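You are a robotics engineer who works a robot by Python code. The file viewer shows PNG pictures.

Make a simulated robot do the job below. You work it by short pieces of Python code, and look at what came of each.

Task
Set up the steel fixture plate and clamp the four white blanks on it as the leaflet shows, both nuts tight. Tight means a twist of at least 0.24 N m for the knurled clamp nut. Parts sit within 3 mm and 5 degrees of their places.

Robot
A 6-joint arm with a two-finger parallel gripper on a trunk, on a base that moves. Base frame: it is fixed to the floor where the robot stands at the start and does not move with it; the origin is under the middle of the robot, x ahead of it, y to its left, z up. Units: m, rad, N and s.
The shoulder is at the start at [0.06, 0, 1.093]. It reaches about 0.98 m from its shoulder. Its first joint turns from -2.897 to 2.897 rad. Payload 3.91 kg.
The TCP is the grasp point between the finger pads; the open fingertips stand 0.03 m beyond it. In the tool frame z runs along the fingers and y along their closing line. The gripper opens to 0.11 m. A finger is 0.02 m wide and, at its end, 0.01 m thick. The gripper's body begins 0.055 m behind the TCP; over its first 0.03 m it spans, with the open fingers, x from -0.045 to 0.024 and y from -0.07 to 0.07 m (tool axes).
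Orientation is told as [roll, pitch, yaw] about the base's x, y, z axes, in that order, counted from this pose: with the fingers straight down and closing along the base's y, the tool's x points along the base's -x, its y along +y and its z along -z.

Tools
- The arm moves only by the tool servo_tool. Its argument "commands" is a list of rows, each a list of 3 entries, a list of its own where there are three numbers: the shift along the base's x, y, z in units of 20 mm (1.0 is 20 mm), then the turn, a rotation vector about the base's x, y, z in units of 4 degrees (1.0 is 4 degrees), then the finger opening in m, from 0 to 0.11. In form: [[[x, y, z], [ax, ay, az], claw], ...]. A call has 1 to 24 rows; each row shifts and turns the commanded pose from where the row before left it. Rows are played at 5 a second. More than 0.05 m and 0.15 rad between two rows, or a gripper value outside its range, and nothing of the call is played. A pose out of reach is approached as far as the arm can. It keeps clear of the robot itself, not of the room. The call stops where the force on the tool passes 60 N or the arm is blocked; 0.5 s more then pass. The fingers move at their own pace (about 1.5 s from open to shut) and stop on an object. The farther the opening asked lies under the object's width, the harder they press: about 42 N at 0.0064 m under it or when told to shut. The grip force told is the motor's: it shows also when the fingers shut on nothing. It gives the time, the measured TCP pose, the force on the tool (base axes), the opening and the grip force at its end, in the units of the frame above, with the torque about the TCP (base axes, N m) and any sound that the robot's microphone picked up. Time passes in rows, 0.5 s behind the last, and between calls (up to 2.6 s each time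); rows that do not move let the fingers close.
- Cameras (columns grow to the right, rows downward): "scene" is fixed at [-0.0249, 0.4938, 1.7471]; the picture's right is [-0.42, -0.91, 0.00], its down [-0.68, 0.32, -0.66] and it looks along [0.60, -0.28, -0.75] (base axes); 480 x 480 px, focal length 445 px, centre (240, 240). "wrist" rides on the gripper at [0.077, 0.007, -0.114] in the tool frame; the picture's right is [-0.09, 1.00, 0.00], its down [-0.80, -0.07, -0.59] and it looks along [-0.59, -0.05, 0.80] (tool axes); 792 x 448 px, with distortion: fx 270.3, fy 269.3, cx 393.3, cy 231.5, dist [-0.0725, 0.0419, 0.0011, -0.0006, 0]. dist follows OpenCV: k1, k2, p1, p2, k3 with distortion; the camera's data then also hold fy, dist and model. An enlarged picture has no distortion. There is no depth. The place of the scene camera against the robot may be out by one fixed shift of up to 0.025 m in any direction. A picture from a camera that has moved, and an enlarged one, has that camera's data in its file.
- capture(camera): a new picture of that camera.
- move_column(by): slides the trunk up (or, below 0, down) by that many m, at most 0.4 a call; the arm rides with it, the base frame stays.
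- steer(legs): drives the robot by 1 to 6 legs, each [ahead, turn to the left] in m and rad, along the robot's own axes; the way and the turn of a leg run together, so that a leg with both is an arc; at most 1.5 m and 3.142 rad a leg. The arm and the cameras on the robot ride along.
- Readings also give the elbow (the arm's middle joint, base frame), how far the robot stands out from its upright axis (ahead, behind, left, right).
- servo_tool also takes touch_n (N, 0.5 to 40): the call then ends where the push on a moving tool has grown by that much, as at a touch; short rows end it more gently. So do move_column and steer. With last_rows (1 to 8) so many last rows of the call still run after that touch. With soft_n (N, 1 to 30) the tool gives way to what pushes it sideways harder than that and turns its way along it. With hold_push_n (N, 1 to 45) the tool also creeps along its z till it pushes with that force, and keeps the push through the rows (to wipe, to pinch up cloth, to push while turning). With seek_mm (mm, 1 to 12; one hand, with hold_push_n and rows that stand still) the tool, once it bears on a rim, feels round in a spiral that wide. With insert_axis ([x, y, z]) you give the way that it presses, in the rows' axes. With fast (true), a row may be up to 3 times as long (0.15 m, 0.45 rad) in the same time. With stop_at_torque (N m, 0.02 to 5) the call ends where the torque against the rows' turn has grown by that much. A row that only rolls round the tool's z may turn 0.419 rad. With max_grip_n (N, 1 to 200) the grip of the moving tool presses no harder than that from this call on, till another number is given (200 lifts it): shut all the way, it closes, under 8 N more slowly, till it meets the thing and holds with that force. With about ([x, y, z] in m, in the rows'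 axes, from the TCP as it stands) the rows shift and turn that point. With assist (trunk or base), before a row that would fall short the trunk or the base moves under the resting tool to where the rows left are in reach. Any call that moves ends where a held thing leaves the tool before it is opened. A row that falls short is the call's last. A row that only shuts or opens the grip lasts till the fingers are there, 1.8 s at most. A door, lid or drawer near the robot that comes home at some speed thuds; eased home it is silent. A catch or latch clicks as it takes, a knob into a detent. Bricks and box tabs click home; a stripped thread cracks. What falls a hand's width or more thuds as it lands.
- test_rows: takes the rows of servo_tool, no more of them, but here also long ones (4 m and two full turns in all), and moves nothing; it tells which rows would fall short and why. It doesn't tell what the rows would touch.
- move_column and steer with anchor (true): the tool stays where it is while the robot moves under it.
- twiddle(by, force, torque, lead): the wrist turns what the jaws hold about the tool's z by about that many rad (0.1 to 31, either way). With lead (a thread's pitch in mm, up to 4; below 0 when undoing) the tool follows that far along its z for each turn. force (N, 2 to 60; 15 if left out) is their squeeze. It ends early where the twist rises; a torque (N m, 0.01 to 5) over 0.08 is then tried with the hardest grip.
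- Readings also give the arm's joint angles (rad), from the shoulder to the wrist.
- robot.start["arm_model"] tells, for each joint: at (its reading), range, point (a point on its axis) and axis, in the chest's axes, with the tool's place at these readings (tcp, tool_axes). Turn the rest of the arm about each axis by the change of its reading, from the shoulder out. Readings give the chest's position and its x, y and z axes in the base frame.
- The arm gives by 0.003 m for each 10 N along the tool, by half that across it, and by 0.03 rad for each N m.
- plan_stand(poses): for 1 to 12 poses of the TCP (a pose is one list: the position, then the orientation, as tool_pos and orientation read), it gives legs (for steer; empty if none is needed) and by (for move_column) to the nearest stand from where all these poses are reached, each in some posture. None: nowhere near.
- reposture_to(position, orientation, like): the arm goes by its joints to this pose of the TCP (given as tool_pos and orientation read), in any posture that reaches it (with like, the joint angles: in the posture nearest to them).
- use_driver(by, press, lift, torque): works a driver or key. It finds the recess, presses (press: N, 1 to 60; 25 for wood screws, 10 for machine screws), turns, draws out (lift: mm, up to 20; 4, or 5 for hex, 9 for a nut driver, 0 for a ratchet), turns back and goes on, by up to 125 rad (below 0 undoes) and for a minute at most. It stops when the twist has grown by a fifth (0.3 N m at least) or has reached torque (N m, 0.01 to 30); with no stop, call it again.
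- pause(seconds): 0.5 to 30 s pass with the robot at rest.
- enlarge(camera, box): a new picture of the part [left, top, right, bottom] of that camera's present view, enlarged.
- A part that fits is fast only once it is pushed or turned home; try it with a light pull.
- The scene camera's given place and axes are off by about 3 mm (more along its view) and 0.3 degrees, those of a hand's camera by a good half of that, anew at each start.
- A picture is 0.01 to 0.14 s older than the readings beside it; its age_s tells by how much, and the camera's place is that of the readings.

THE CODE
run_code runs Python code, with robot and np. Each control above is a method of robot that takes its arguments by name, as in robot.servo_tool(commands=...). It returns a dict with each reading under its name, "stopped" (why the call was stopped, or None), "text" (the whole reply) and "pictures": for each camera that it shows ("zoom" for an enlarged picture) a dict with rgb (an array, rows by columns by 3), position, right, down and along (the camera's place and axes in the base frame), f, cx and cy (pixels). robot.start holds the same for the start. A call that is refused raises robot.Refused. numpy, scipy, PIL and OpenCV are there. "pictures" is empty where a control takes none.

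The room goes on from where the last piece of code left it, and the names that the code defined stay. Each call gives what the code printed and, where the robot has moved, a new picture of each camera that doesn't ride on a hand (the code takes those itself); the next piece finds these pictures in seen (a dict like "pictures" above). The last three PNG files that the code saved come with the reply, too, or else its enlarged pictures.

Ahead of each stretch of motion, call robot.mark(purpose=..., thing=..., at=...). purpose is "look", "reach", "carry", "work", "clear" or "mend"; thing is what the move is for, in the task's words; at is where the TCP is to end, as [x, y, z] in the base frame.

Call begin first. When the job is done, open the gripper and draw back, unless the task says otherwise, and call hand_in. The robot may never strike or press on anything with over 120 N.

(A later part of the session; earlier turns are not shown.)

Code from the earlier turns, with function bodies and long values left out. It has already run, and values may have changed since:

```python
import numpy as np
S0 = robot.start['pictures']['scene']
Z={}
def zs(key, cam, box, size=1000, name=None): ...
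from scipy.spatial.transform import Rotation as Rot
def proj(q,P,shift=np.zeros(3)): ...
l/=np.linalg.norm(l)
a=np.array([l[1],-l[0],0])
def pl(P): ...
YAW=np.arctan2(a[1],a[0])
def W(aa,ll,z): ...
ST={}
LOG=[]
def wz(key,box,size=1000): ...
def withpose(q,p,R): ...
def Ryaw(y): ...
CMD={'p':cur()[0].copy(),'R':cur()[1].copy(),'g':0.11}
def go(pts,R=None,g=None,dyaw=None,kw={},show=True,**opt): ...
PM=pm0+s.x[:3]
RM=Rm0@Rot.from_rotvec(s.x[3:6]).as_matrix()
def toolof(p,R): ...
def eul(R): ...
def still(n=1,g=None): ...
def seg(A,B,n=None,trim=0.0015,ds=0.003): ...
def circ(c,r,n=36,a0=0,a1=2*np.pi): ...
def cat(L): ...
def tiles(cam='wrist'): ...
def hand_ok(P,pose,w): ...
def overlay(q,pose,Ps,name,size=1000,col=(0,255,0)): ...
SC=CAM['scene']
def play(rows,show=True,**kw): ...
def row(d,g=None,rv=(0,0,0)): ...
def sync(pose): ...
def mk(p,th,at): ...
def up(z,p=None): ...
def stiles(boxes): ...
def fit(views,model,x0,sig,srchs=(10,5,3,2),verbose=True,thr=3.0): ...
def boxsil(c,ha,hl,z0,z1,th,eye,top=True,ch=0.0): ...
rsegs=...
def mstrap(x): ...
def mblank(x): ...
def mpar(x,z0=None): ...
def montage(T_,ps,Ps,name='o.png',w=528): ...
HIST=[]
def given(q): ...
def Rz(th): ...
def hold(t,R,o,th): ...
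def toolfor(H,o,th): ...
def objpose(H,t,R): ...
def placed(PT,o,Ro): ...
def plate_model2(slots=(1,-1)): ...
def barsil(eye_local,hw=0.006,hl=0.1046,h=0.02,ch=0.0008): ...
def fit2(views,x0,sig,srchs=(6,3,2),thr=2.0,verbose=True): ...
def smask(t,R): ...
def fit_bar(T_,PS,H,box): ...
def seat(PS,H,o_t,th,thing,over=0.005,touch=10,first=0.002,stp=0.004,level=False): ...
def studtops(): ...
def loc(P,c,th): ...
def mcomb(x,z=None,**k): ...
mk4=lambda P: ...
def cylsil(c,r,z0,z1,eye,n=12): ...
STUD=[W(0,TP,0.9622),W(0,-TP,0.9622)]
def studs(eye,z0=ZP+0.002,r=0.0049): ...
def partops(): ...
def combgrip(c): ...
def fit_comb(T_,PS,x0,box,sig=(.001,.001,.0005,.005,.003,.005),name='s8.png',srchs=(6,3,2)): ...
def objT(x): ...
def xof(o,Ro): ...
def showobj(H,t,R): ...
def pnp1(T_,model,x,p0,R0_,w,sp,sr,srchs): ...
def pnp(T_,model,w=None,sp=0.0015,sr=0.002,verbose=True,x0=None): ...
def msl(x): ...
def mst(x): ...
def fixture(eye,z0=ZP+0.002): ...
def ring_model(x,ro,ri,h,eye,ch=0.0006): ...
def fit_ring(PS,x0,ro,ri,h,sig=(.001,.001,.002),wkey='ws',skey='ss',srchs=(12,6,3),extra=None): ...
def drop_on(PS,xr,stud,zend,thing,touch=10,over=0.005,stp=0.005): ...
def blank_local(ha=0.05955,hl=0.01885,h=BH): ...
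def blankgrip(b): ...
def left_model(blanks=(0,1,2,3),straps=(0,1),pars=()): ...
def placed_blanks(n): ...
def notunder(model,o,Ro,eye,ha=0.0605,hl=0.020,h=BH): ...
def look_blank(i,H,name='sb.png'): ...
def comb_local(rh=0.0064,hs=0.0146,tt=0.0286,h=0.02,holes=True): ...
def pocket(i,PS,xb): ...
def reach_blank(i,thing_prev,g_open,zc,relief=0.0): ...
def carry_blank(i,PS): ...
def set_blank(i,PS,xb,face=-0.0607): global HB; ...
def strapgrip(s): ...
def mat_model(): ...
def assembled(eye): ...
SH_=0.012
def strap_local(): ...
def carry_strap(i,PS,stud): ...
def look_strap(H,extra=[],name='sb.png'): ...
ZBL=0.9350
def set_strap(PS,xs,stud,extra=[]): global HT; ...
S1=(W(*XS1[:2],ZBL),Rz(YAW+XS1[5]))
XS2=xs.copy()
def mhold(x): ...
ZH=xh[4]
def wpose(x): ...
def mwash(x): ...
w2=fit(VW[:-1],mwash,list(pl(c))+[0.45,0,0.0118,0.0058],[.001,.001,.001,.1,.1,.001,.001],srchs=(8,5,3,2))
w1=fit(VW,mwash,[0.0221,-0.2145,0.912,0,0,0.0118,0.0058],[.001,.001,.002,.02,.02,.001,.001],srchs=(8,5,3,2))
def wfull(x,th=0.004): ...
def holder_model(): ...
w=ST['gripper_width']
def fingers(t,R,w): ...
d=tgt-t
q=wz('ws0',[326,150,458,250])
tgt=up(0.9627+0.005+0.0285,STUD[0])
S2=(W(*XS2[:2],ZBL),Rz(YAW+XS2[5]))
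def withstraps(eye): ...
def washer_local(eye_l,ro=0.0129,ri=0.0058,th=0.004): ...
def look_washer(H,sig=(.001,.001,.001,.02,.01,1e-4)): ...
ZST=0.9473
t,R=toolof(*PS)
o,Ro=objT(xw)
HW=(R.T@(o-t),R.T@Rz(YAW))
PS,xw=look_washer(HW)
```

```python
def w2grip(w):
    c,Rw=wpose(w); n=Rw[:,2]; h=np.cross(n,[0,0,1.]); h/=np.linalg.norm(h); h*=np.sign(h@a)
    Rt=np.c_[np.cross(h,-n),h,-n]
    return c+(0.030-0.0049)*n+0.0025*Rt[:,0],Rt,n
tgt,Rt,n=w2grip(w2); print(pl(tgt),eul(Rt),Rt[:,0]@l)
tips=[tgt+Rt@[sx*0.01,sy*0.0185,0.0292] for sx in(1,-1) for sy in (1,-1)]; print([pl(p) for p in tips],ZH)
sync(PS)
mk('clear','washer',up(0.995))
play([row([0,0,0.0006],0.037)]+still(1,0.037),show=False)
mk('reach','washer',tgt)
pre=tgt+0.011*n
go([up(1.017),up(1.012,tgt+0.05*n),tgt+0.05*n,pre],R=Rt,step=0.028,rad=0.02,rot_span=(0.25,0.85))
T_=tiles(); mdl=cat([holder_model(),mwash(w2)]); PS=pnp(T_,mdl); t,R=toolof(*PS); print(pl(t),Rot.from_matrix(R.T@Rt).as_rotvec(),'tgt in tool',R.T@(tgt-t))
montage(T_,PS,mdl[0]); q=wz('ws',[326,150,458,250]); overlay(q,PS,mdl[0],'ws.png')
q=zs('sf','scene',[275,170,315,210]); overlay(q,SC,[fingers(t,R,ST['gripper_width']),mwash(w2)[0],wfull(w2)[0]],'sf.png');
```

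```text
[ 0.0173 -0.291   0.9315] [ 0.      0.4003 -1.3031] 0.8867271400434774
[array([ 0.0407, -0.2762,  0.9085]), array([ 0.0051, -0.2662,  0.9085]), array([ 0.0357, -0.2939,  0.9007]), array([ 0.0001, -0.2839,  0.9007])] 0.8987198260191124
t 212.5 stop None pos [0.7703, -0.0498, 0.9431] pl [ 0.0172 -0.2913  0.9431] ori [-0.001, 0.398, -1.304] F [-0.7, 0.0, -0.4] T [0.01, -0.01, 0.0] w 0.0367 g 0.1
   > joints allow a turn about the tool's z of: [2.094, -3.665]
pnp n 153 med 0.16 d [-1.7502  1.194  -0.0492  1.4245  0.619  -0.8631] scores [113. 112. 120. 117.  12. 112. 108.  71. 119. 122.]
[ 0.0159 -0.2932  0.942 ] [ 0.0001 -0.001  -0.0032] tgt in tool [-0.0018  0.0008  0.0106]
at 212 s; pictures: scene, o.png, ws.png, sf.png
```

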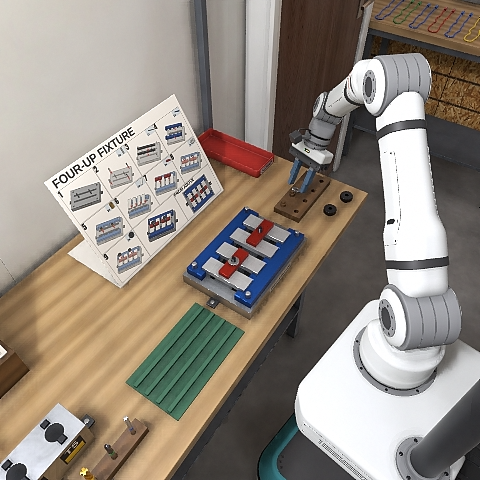

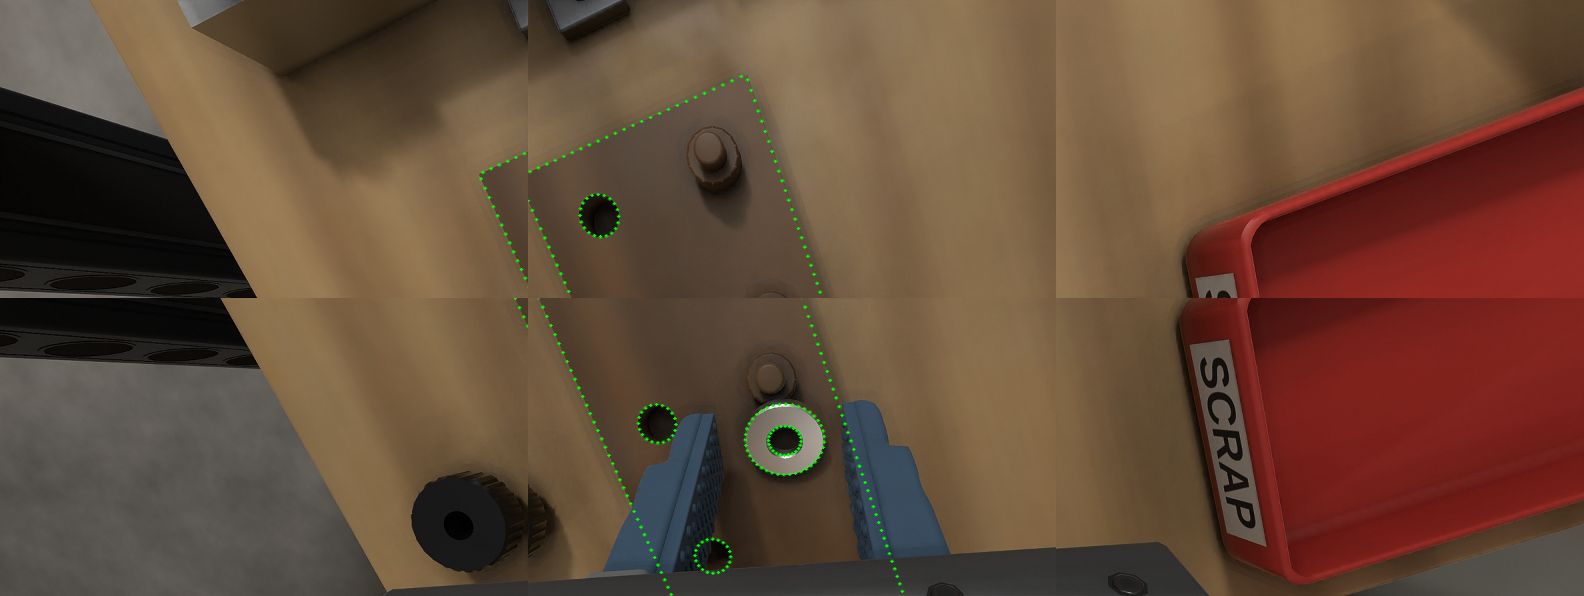

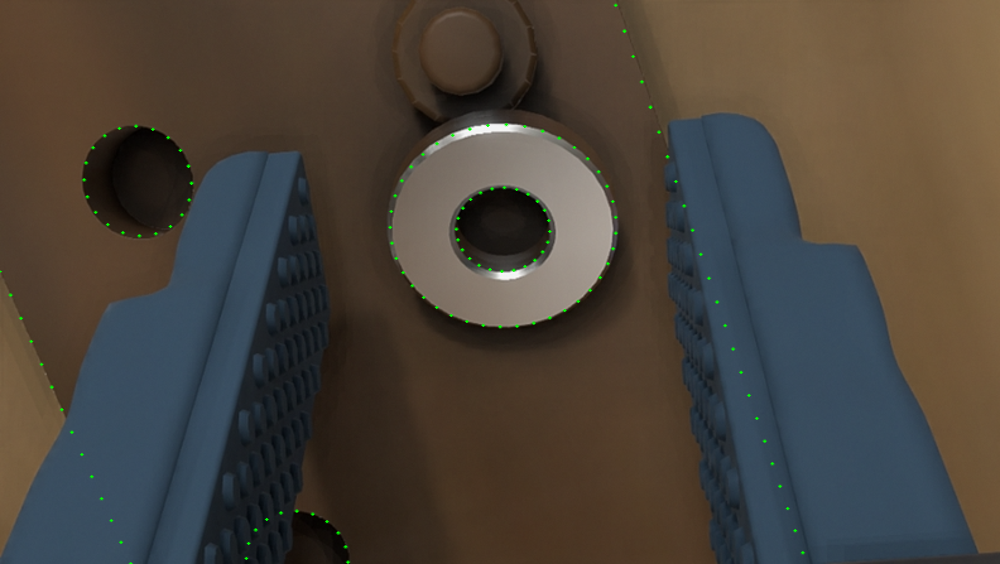

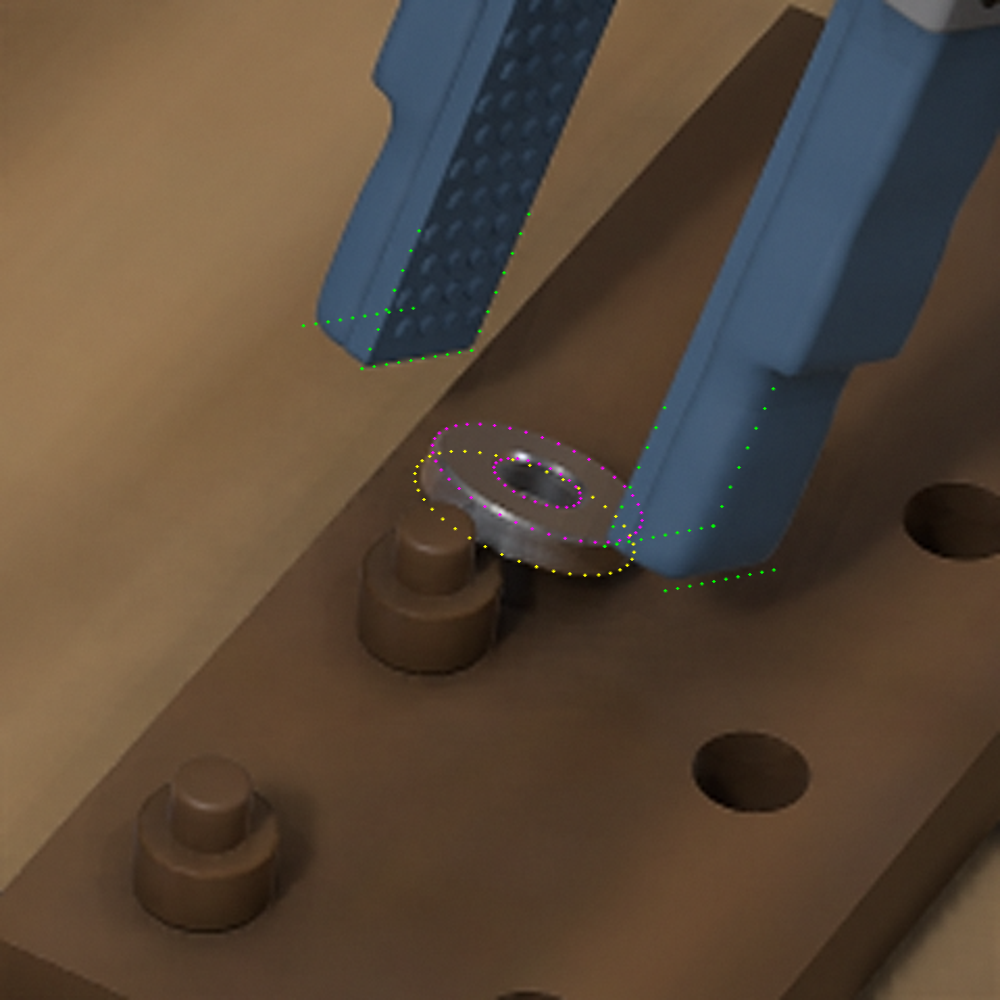

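```python
t,R=sync(PS); d=tgt-t; print(d, R.T@d)
mk('reach','washer',tgt)
r=play([row(d*0.6),row(d*0.4)]+still(1),touch_n=6)
if not r['stopped']:
    r=play(still(1,0.0))
q=wz('g',[300,130,490,237],792)
from PIL import Image
Image.fromarray(q['rgb']).save('g.png')
```

```text
[ 0.0001  0.0026 -0.0105] [-0.0018  0.0008  0.0106]
t 213.5 stop None pos [0.7728, -0.0463, 0.9319] pl [ 0.0211 -0.2896  0.9319] ori [0.001, 0.398, -1.304] F [-0.3, -0.7, -0.5] T [-0.03, 0.03, 0.0] w 0.0367 g 0.0
   > joints allow a turn about the tool's z of: [2.094, -3.665]
t 214.3 stop None pos [0.773, -0.0463, 0.9316] pl [ 0.0213 -0.2897  0.9316] ori [0.001, 0.398, -1.304] F [0.4, -0.5, 0.0] T [0.0, -0.01, -0.01] w 0.023 g 41.5
   > mean force: [0.01, -0.03, 0.09]
   > joints allow a turn about the tool's z of: [2.094, -3.665]
at 214 s; pictures: scene, g.png
```

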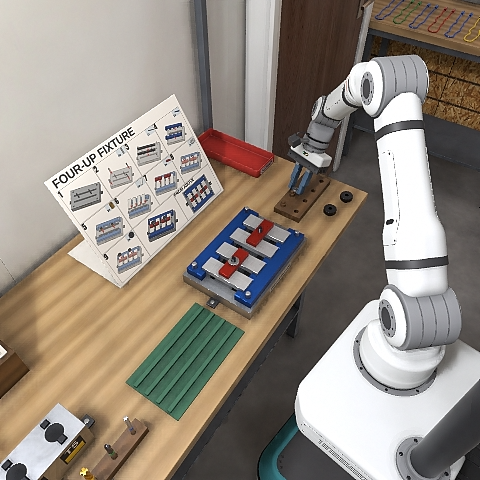

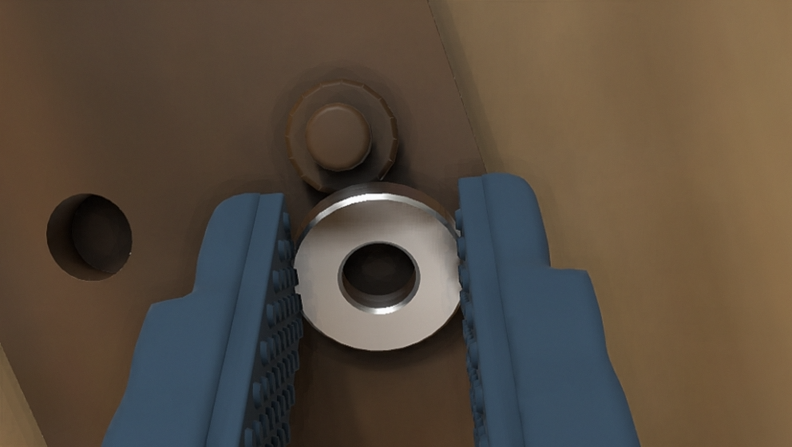

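```python
Rl=Ryaw(YAW-np.pi/2)
HW=(np.array([-0.0025,0,0.0287]),Rl.T@Rz(YAW))
hov=up(0.9627+0.005,STUD[1])-Rl@HW[0]
p0=CMD['p'].copy(); p1=p0+n*0.03
mk('carry','washer',hov)
print(p1,hov,eul(Rl) if callable(eul) else None)
r=go([p1,up(1.012,p1*0.7+hov*0.3),up(1.012,hov),hov],R=Rl,g=0.0,rot_span=(0.15,0.85))
PS,xw=look_washer(HW)
print(xw, pl(STUD[1]))
```

```text
[ 0.7734 -0.0607  0.9591] [0.6341 0.1435 0.9964] [ 0.      0.     -1.0296]
t 216.6 stop None pos [0.6333, 0.1472, 0.9965] pl [ 0.0012 -0.0519  0.9965] ori [0.0, 0.001, -1.031] F [0.4, -1.1, 0.2] T [-0.02, -0.03, 0.0] w 0.023 g 42.1
   > joints allow a turn about the tool's z of: [1.745, -4.189]
pnp n 344 med 0.31 d [ 0.1417  0.4879 -0.8364 -5.4083  2.3252  0.732 ] scores [267. 266. 267. 266. 259. 272. 266. 261. 265. 258.]
obj [-0.0002 -0.0582  0.9671 -0.0012  0.0058 -0.0044]
fit n [48, 23] med 0.42 [-0.0003 -0.0578  0.967   0.0049  0.001  -0.0044]
in tool [-0.0022 -0.0001  0.0287]
[-0.0003 -0.0578  0.967   0.0049  0.001  -0.0044] [-0.     -0.0579  0.9622]
at 217 s; pictures: scene, ww.png, sw.png
```

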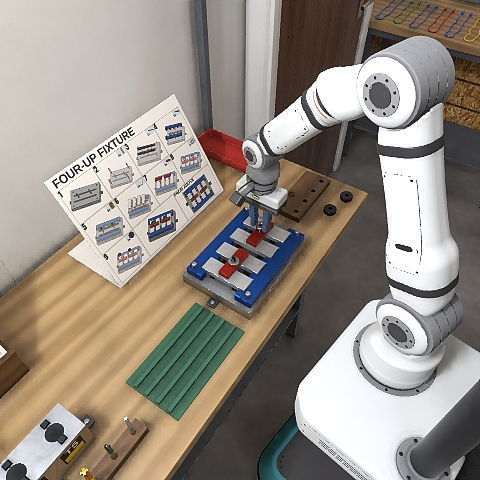

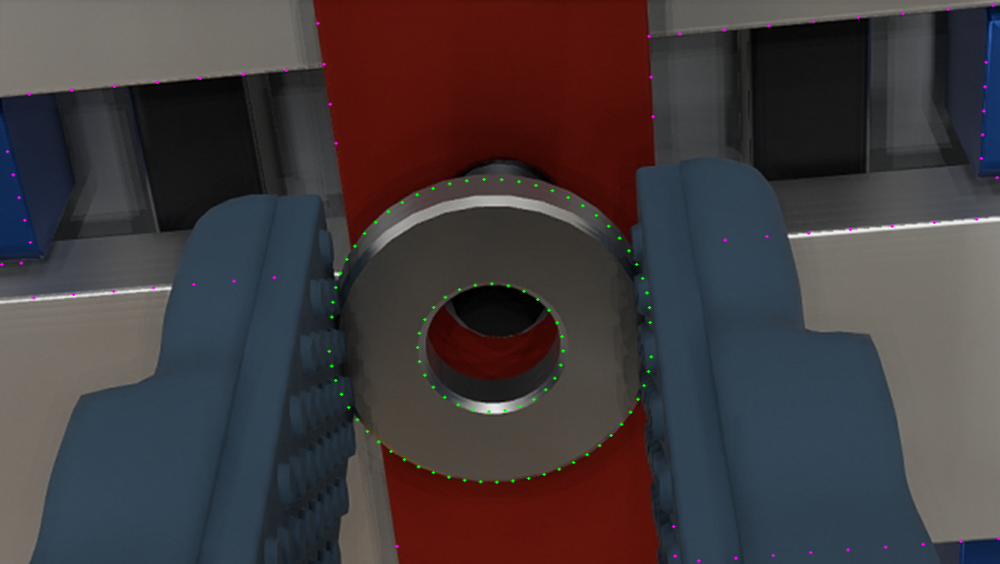

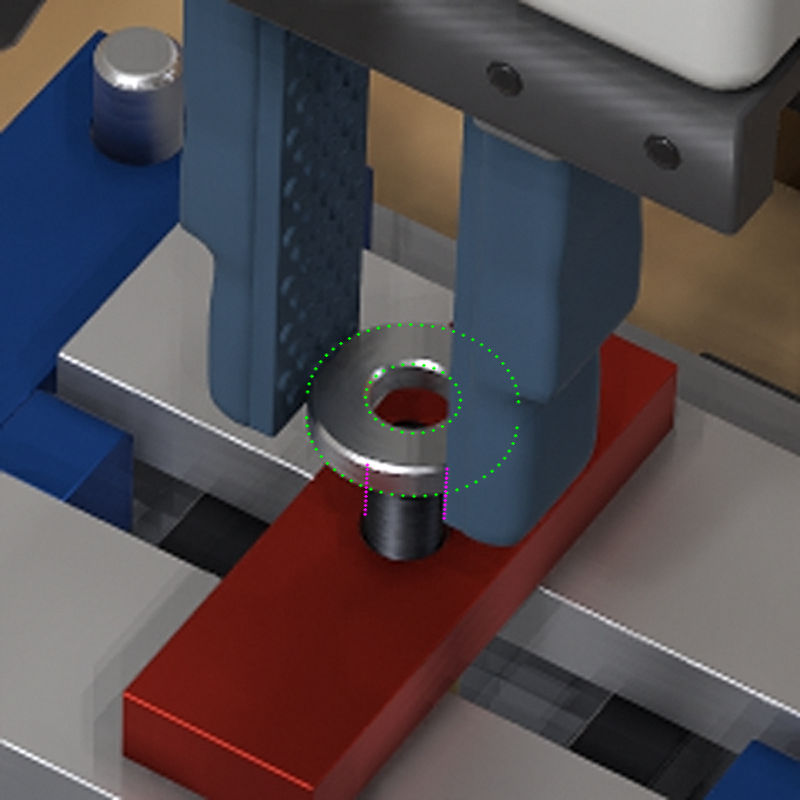

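```python
r=drop_on(PS,xw,STUD[1],ZST,'washer',touch=4,over=0.003,stp=0.003)
q=wz('g',[300,130,490,237],792); Image.fromarray(q['rgb']).save('g.png')
```

```text
d [ 0.0003  0.0001 -0.0197]
t 217.9 stop stopped in row 4: the force on the tool changed by as much as was asked; the commanded pose now lies on the row's line, as far along as the tool got pos [0.6355, 0.1475, 0.9913] pl [ 0.0033 -0.0527  0.9913] ori [0.0, 0.001, -1.031] F [-0.5, 0.0, -0.2] T [0.02, -0.03, -0.04] w 0.023 g 41.7
   > joints allow a turn about the tool's z of: [1.745, -4.189]
   > stopped in row 4: the force on the tool changed by as much as was asked; the commanded pose now lies on the row's line, as far along as the tool got
at 218 s; pictures: scene, g.png
```

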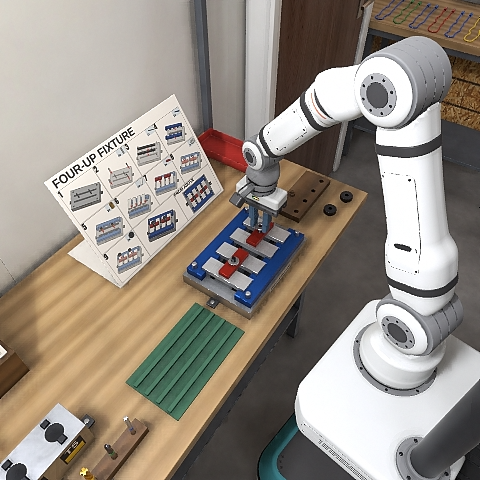

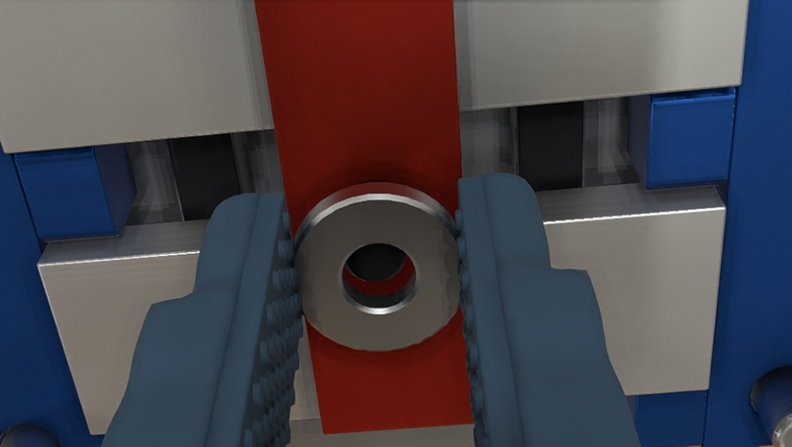

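```python
PS,xw=look_washer(HW)
print(xw, pl(STUD[1]))
for L in LOG[-4:]: print(L['t'],L['tool_pos'],L.get('joint_angles',L.get('joints')))
```

```text
pnp n 325 med 0.25 d [ 0.2312  0.2172 -0.9807 -5.8766  2.5523 -1.2091] scores [255. 254.  90.  87. 261. 255. 255. 251. 260. 247.]
obj [ 0.0009 -0.0592  0.9623 -0.0015  0.0059 -0.0049]
fit n [49, 27] med 0.59 [ 0.0007 -0.0589  0.9623  0.0057  0.0018 -0.0049]
in tool [-0.0022 -0.0001  0.0288]
[ 0.0007 -0.0589  0.9623  0.0057  0.0018 -0.0049] [-0.     -0.0579  0.9622]
213.5 [0.7728, -0.0463, 0.9319] None
214.3 [0.773, -0.0463, 0.9316] None
216.6 [0.6333, 0.1472, 0.9965] None
217.9 [0.6355, 0.1475, 0.9913] None
at 218 s; pictures: ww.png, sw.png
```

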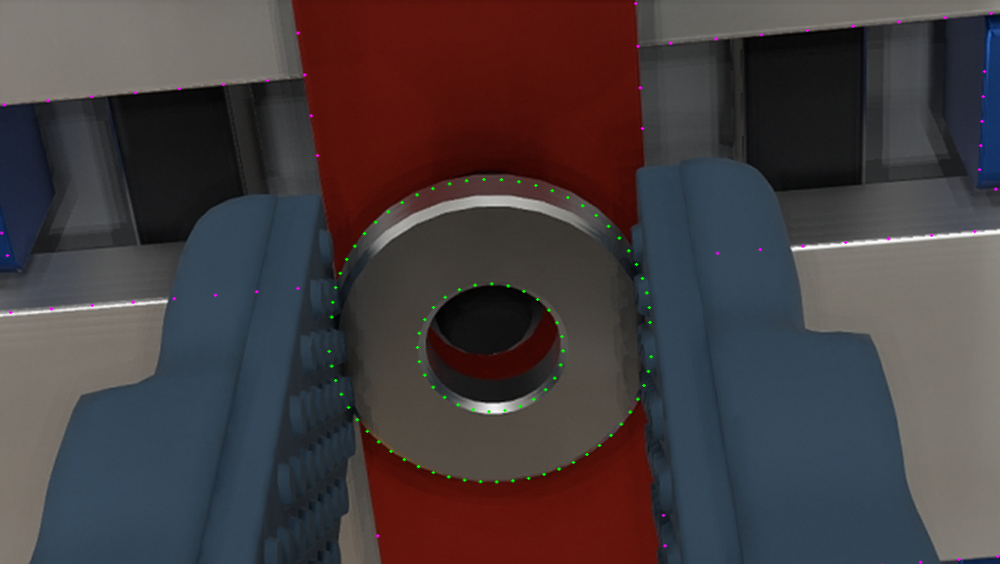

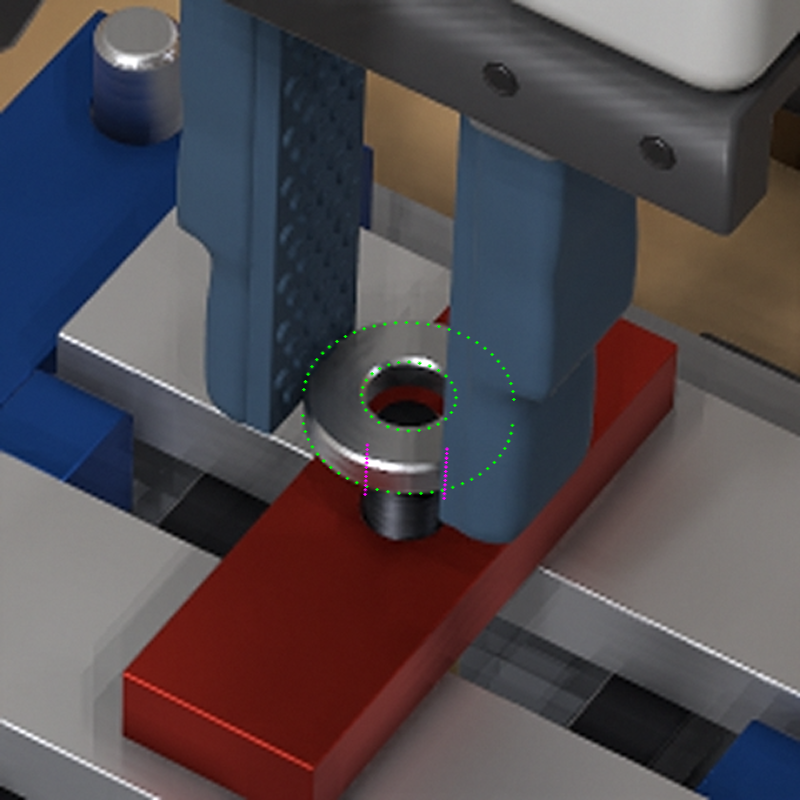

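```python
t,R=sync(PS); d=up(ZST,STUD[1])-W(*xw[:3]); print(d)
mk('carry','washer',t+d)
r=play([row([d[0]*1.1,d[1]*1.1,0.0])]+[row([0,0,-0.003]) for _ in range(6)],touch_n=4)
PS,xw=look_washer(HW)
```

```text
[-0.0011  0.0005 -0.015 ]
t 219.9 stop stopped in row 7: the force on the tool changed by as much as was asked; the commanded pose now lies on the row's line, as far along as the tool got pos [0.6361, 0.1468, 0.9766] pl [ 0.0034 -0.0537  0.9766] ori [0.0, 0.001, -1.031] F [0.0, -0.2, 1.0] T [0.03, -0.01, -0.01] w 0.023 g 42.2
   > joints allow a turn about the tool's z of: [1.745, -4.189]
   > stopped in row 7: the force on the tool changed by as much as was asked; the commanded pose now lies on the row's line, as far along as the tool got
pnp n 290 med 0.29 d [-0.5791  0.9045 -0.8012 -3.083   1.8656  1.3313] scores [224. 224.  16.  74. 205. 228. 226. 152. 227. 223.]
obj [ 0.0007 -0.0585  0.9477  0.0001  0.0044 -0.0049]
fit n [51, 22] med 0.37 [ 0.0007 -0.0576  0.9483 -0.0027  0.0082 -0.0049]
in tool [-0.0016  0.0001  0.0281]
at 220 s; pictures: scene, ww.png, sw.png
```

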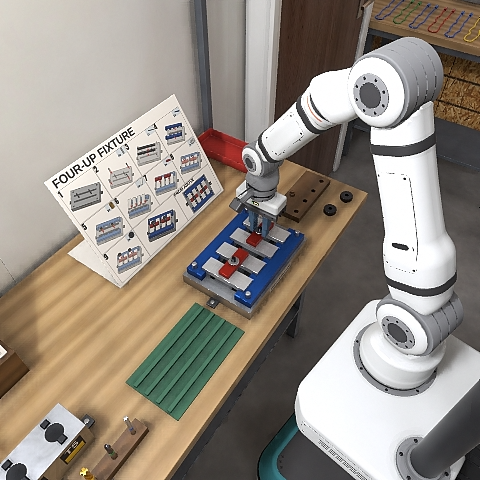

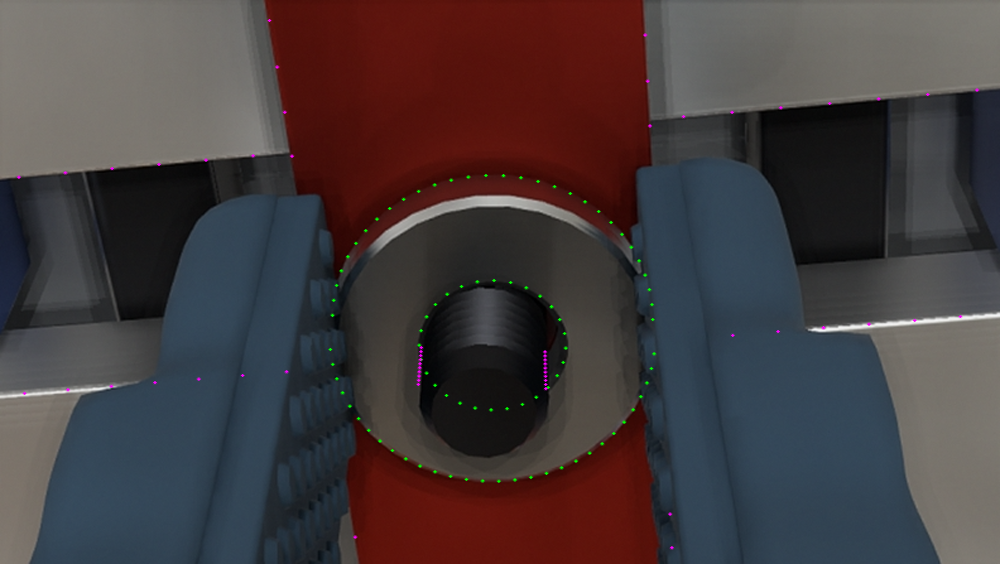

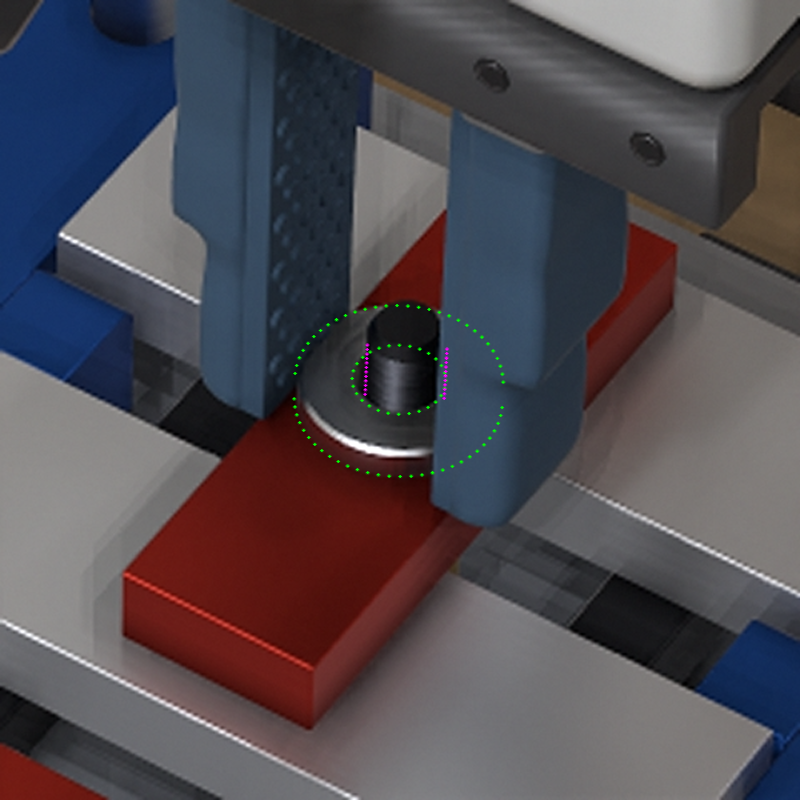

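```python
qn=zs('nuts','scene',[316,180,360,224],880); Image.fromarray(qn['rgb']).save('a.png')
qt=wz('thr',[368,170,412,214],880); Image.fromarray(qt['rgb']).save('b.png')
ql=zs('leaf9','scene',[100,170,225,280],1000); Image.fromarray(ql['rgb']).save('c.png')
```

```text
at 220 s; pictures: b.png, leaf9.png, c.png
```

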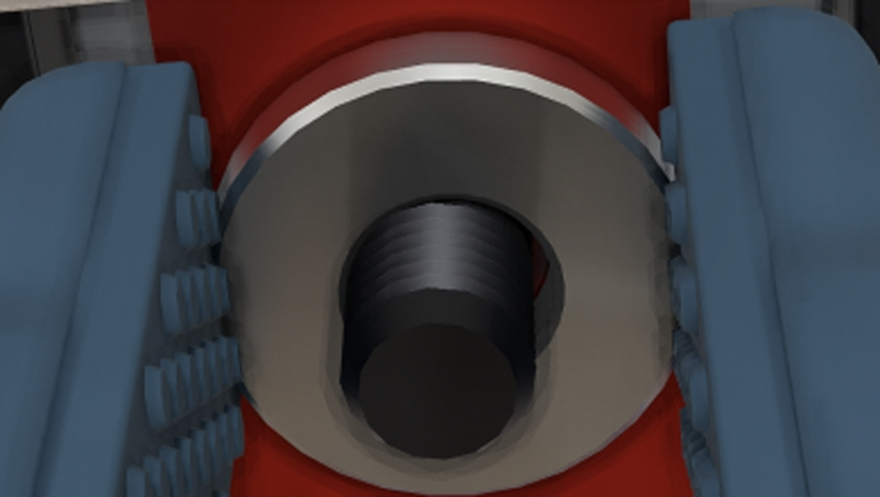

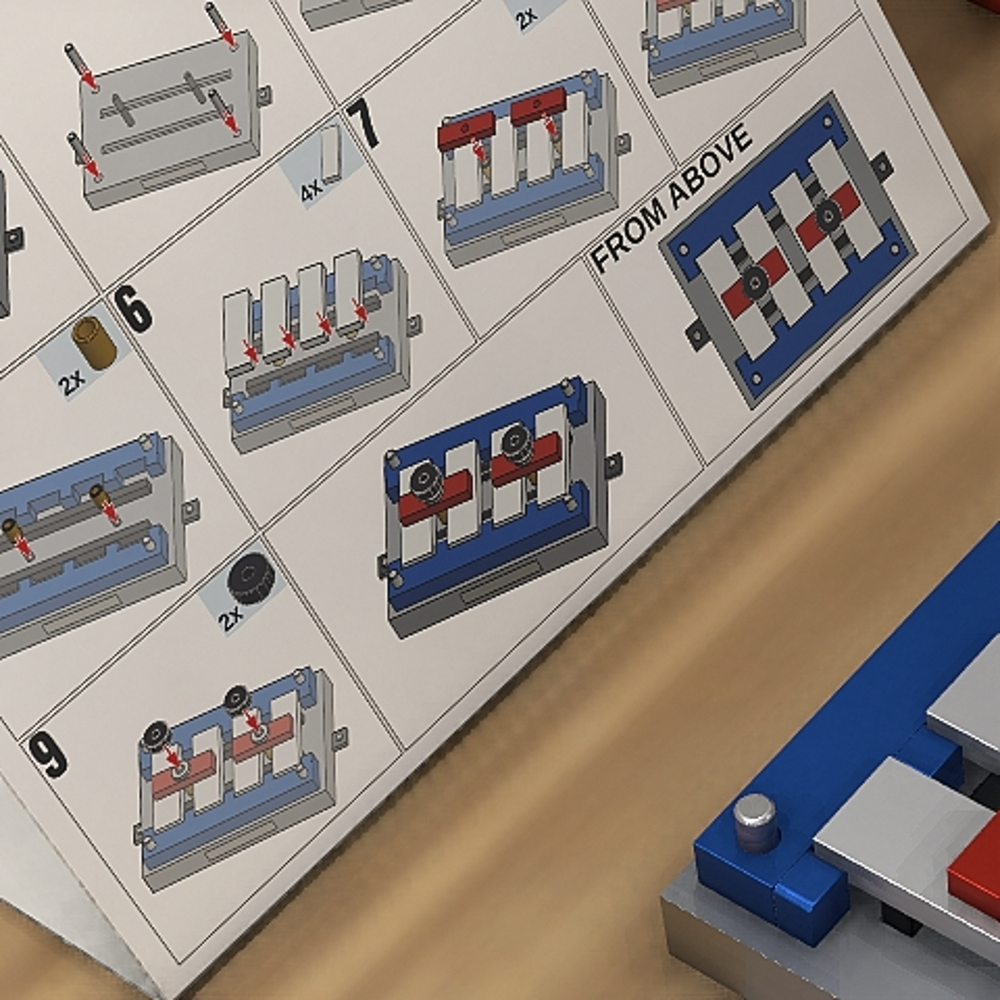

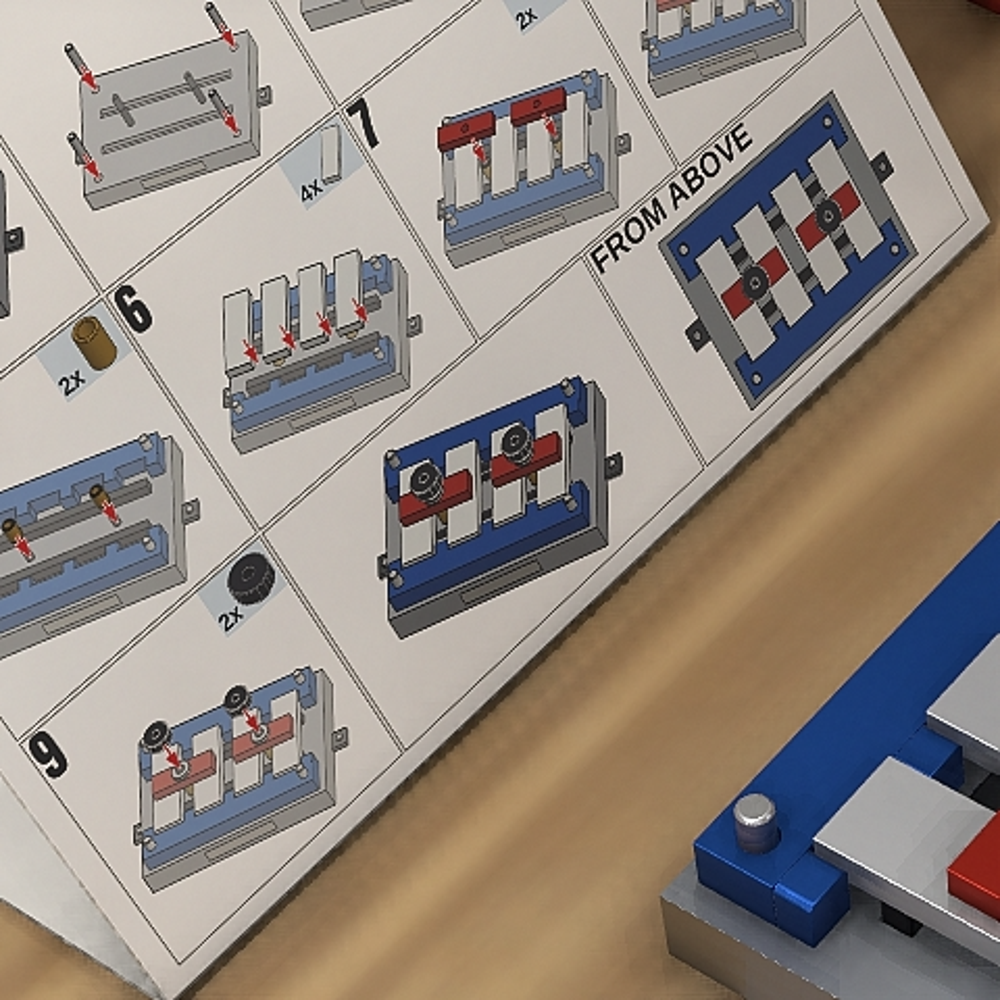

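```python
qn=Z['nuts']
im=qn['rgb'].astype(float); im=(255*(im/255)**0.5).astype(np.uint8)
Image.fromarray(im).save('a.png')
# thread profile along the stud's front line
qt=Z['thr']; eye=PS[0]; e=(eye-STUD[1]); e[2]=0; e/=np.linalg.norm(e)
from scipy.ndimage import map_coordinates
zz=np.arange(0.950,0.9625,0.0001)
G=qt['rgb'].astype(float).mean(2)
prof=0
for an in np.radians(np.arange(-35,36,5)):
    ee=Rz(an)@e
    P=np.array([np.r_[STUD[1][:2]+0.005*ee[:2],z] for z in zz]); uv=proj(withpose(qt,*PS),P)
    v=map_coordinates(G,[uv[:,1]-0.5,uv[:,0]-0.5],order=1); prof=prof+v/v.mean()
from scipy.ndimage import gaussian_filter1d as gf
dp=prof-gf(prof,8)
print([round(zz[i],4) for i in range(2,len(zz)-2) if dp[i]==dp[max(0,i-4):i+5].min()])
im=qt['rgb'][150:480,300:580].astype(float); im=np.clip(255*(im/140)**0.7,0,255).astype(np.uint8)
Image.fromarray(im).resize((840,990),Image.BICUBIC).save('b.png')
```

```text
[np.float64(0.9511), np.float64(0.9527), np.float64(0.9541), np.float64(0.9557), np.float64(0.9572), np.float64(0.9586), np.float64(0.9606)]
at 220 s; pictures: a.png, b.png
```

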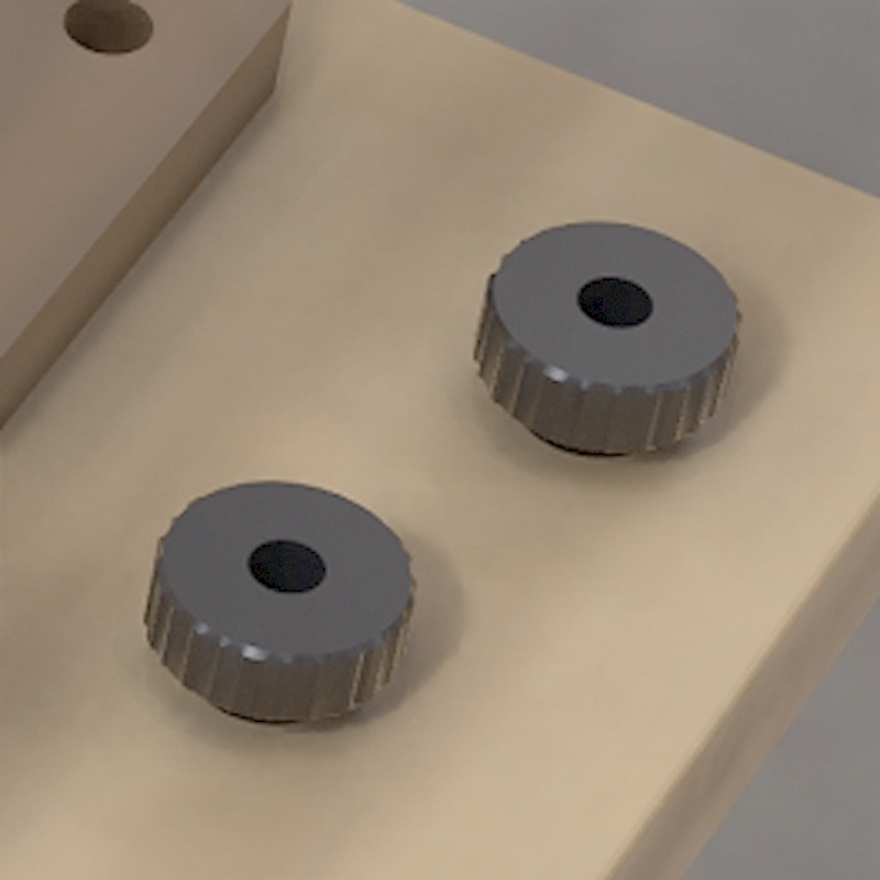

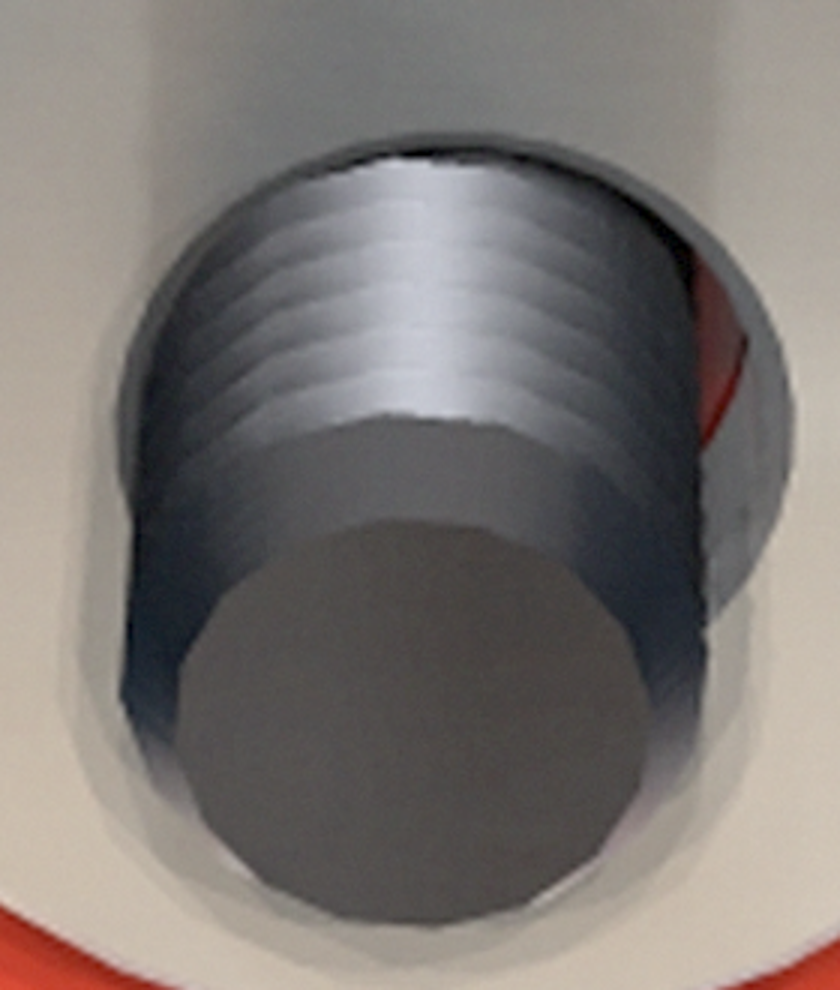

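```python
qn=Z['nuts']; ZB=0.8808
def nut_local(eye_l,H,R=0.0172,hh=0.012,rh=0.011,ri=0.0052,Rk=0.018,hub=True):
    e=np.arctan2(eye_l[1],eye_l[0])
    L=[circ((0,0,H),ri,24),circ((0,0,H),R,30,e+np.pi*0.55,e+np.pi*1.45),circ((0,0,H-hh),Rk-0.0004,30,e-np.pi/2,e+np.pi/2),cylsil(np.zeros(3),Rk,H-hh+0.001,H-0.001,eye_l,8)]
    if hub: L.append(circ((0,0,0),rh,10,e-0.5,e+0.5))
    return cat(L)
def two(x):
    out=[]
    for k in (0,1):
        c=W(x[2*k],x[2*k+1],ZB); P,T=nut_local(SC[0]-c,x[4],x[5],x[6],x[7],x[8],x[9]); out.append((P+c,T))
    return cat(out)
x0=[-0.0925,-0.2752,-0.1071,-0.349,0.021,0.0172,0.012,0.011,0.0052,0.018]
xn=fit([(qn,SC)],two,x0,[.003]*4+[.003,.002,.003,.003,.001,.002],srchs=(16,10,6,4))
qq=dict(qn); qq['rgb']=(255*(qn['rgb']/255.)**0.5).astype(np.uint8)
overlay(qq,SC,two(xn)[0],'a.png',880); print(xn)
```

```text
fit n 158 med 0.32 [-0.0927 -0.2751 -0.1073 -0.349   0.0199  0.017   0.0124  0.0109  0.0053  0.0178]
[-0.0927 -0.2751 -0.1073 -0.349   0.0199  0.017   0.0124  0.0109  0.0053  0.0178]
at 220 s; pictures: a.png
```

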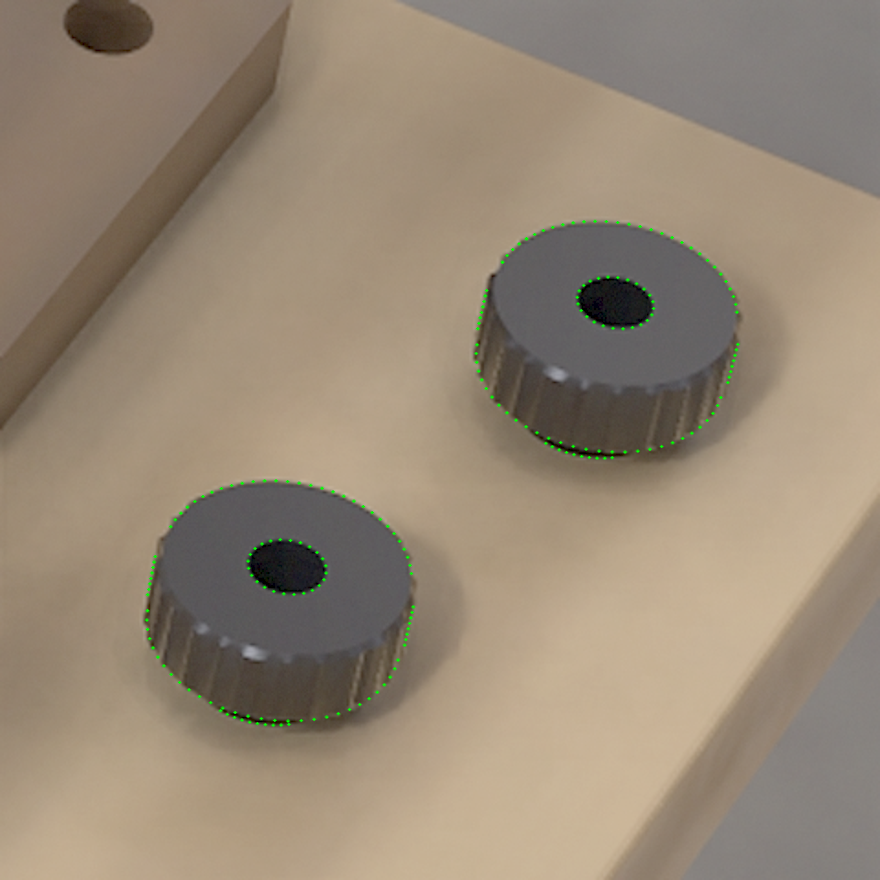

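```python
A=[];B=[]
for h in HIST:
    t,R=toolof(*h['pose']); d=h['tp']-t
    yaw=np.arctan2(-h['tR'][1,0],-h['tR'][0,0])
    if h['n']>150:
        A.append(np.c_[np.eye(3),h['tR'][:,:2]]); B.append(d)
        print(h['t'],h['n'],'yaw %.2f'%yaw,'pl',pl(t).round(3),(d*1000).round(2),'rot',(Rot.from_matrix(R@h['tR'].T).as_rotvec()*1000).round(1))
A=np.vstack(A);B=np.hstack(B); s=np.linalg.lstsq(A,B,rcond=None)[0]; print(s*1000,np.std(A@s-B)*1000)
print(PM,RM)
```

```text
49.4 161 yaw 2.35 pl [0.212 0.355 0.923] [1.52 3.38 0.2 ] rot [-1.5 -0.1 -1.3]
55.2 215 yaw 2.12 pl [0.032 0.    0.959] [ 0.06  3.87 -0.29] rot [-0.1 -2.5 -3.4]
57.1 197 yaw 2.11 pl [ 0.031 -0.001  0.942] [0.89 4.27 0.69] rot [-1.9 -2.4 -3.3]
61.4 218 yaw 2.18 pl [0.127 0.321 0.921] [ 2.34  4.16 -0.82] rot [-1.8 -1.6 -0. ]
62.1 186 yaw 2.19 pl [0.126 0.321 0.923] [ 1.16  3.81 -0.6 ] rot [ 1.1 -0.8  0.6]
79.0 186 yaw 2.12 pl [ 0.07  -0.001  0.996] [ 1.69  2.34 -0.23] rot [ 0.2  0.8 -2.9]
79.5 179 yaw 2.12 pl [ 0.069 -0.     0.991] [ 1.14  2.59 -0.9 ] rot [ 1.7  0.2 -3.3]
82.5 169 yaw 2.12 pl [ 0.068 -0.     0.953] [0.56 3.4  1.33] rot [-0.   1.9 -5.6]
93.2 213 yaw -1.03 pl [-0.068 -0.004  0.999] [ 0.12  3.4  -0.44] rot [-0.9  0.1 -2.9]
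94.0 194 yaw -1.02 pl [-0.068 -0.001  0.991] [ 0.72  3.94 -0.74] rot [ 1.2  1.5 -2.6]
96.9 177 yaw -1.03 pl [-0.068 -0.002  0.955] [-0.58  2.86 -0.98] rot [ 1.  -1.5 -2.2]
106.3 447 yaw 0.54 pl [ 0.    -0.059  1.013] [0.68 2.81 0.2 ] rot [-1.1 -2.  -0.3]
109.8 328 yaw 0.54 pl [ 0.    -0.058  0.953] [-0.59  2.3  -0.03] rot [-1.7 -0.3 -1.7]
113.7 189 yaw 0.54 pl [ 0.014 -0.375  0.938] [-0.49  3.32  2.13] rot [-0.7  1.9 -1.3]
118.9 554 yaw 0.54 pl [-0.001  0.057  1.011] [-0.87  3.59 -0.8 ] rot [ 1.1 -4.9 -1.9]
122.2 392 yaw 0.54 pl [-0.     0.058  0.951] [0.67 4.4  0.12] rot [ 0.9 -5.6 -0.9]
125.5 440 yaw 0.57 pl [-0.013  0.194  0.939] [-0.81  3.92 -0.1 ] rot [-2.3  4.1 -2.2]
130.6 297 yaw 0.54 pl [ 0.024 -0.086  0.972] [ 0.21  3.2  -0.03] rot [-0.6  2.5 -1.5]
132.1 309 yaw 0.54 pl [ 0.022 -0.087  0.962] [1.   3.39 0.63] rot [ 0.1  1.6 -0.2]
134.0 276 yaw 0.54 pl [ 0.022 -0.087  0.956] [-0.64  3.2   0.58] rot [-2.2  1.1 -2.4]
138.2 271 yaw 0.58 pl [-0.018  0.252  0.94 ] [-0.25  3.92 -0.75] rot [0.3 2.7 0.2]
143.1 262 yaw 0.55 pl [ 0.022 -0.028  0.971] [-0.11  3.13 -0.15] rot [-2.9  0.  -3.1]
144.7 251 yaw 0.54 pl [ 0.023 -0.029  0.962] [0.37 3.76 0.14] rot [-2.2  0.6 -1.3]
146.4 245 yaw 0.55 pl [ 0.022 -0.028  0.957] [-0.02  3.32  0.79] rot [ 0.   1.9 -2.3]
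150.6 201 yaw 0.53 pl [-0.014  0.312  0.938] [-0.7   3.69  0.51] rot [-1.2  0.6 -2.6]
155.5 255 yaw 0.54 pl [0.021 0.03  0.973] [ 1.38  1.97 -0.28] rot [-5.3 -0.5 -1.7]
158.3 162 yaw 0.54 pl [0.022 0.029 0.956] [-0.35  1.02  0.31] rot [-3.3 -0.2 -2.7]
180.9 324 yaw -1.03 pl [0.    0.057 1.001] [-0.14  4.46  1.43] rot [ 2.2  3.3 -3.8]
183.4 307 yaw -1.03 pl [0.    0.057 0.974] [-0.22  3.85  1.78] rot [ 1.9  4.1 -2. ]
185.3 314 yaw -1.03 pl [0.    0.056 0.968] [-0.33  3.81 -0.04] rot [-0.1  2.2 -3. ]
194.7 281 yaw -1.03 pl [-0.    -0.057  1.003] [0.05 4.79 0.65] rot [-4.6  2.6 -1.2]
196.4 238 yaw -1.03 pl [ 0.    -0.058  0.98 ] [0.25 3.44 0.88] rot [-2.3  2.5 -0.7]
198.2 267 yaw -1.03 pl [ 0.    -0.058  0.971] [1.71 4.07 0.31] rot [-2.6  2.7 -3.2]
205.3 339 yaw -1.02 pl [-0.001  0.056  0.996] [0.26 4.77 0.12] rot [ 0.7  4.6 -2.6]
207.6 325 yaw -1.02 pl [-0.     0.058  0.977] [1.13 4.12 0.77] rot [ 1.6  2.8 -2.4]
212.5 153 yaw -1.30 pl [ 0.016 -0.293  0.942] [0.07 2.31 1.13] rot [ 3.1  1.1 -2.5]
216.6 344 yaw -1.03 pl [-0.    -0.056  0.996] [-0.83  3.89  0.75] rot [-4.9  3.9 -3. ]
217.9 325 yaw -1.03 pl [ 0.001 -0.057  0.991] [-0.09  4.51  0.27] rot [-5.2  3.8 -3.5]
219.9 290 yaw -1.03 pl [ 0.001 -0.056  0.976] [1.06 3.37 0.22] rot [-3.   3.3 -3.5]
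[ 0.5251  3.5958  0.2213  0.5264 -0.1682] 0.7152935390200593
[ 0.0756  0.0082 -0.1157] [[-0.0872 -0.7995 -0.5943]
 [ 0.9962 -0.07   -0.052 ]
 [-0.     -0.5965  0.8026]]
at 220 s; pictures: none, as the robot has not moved
```

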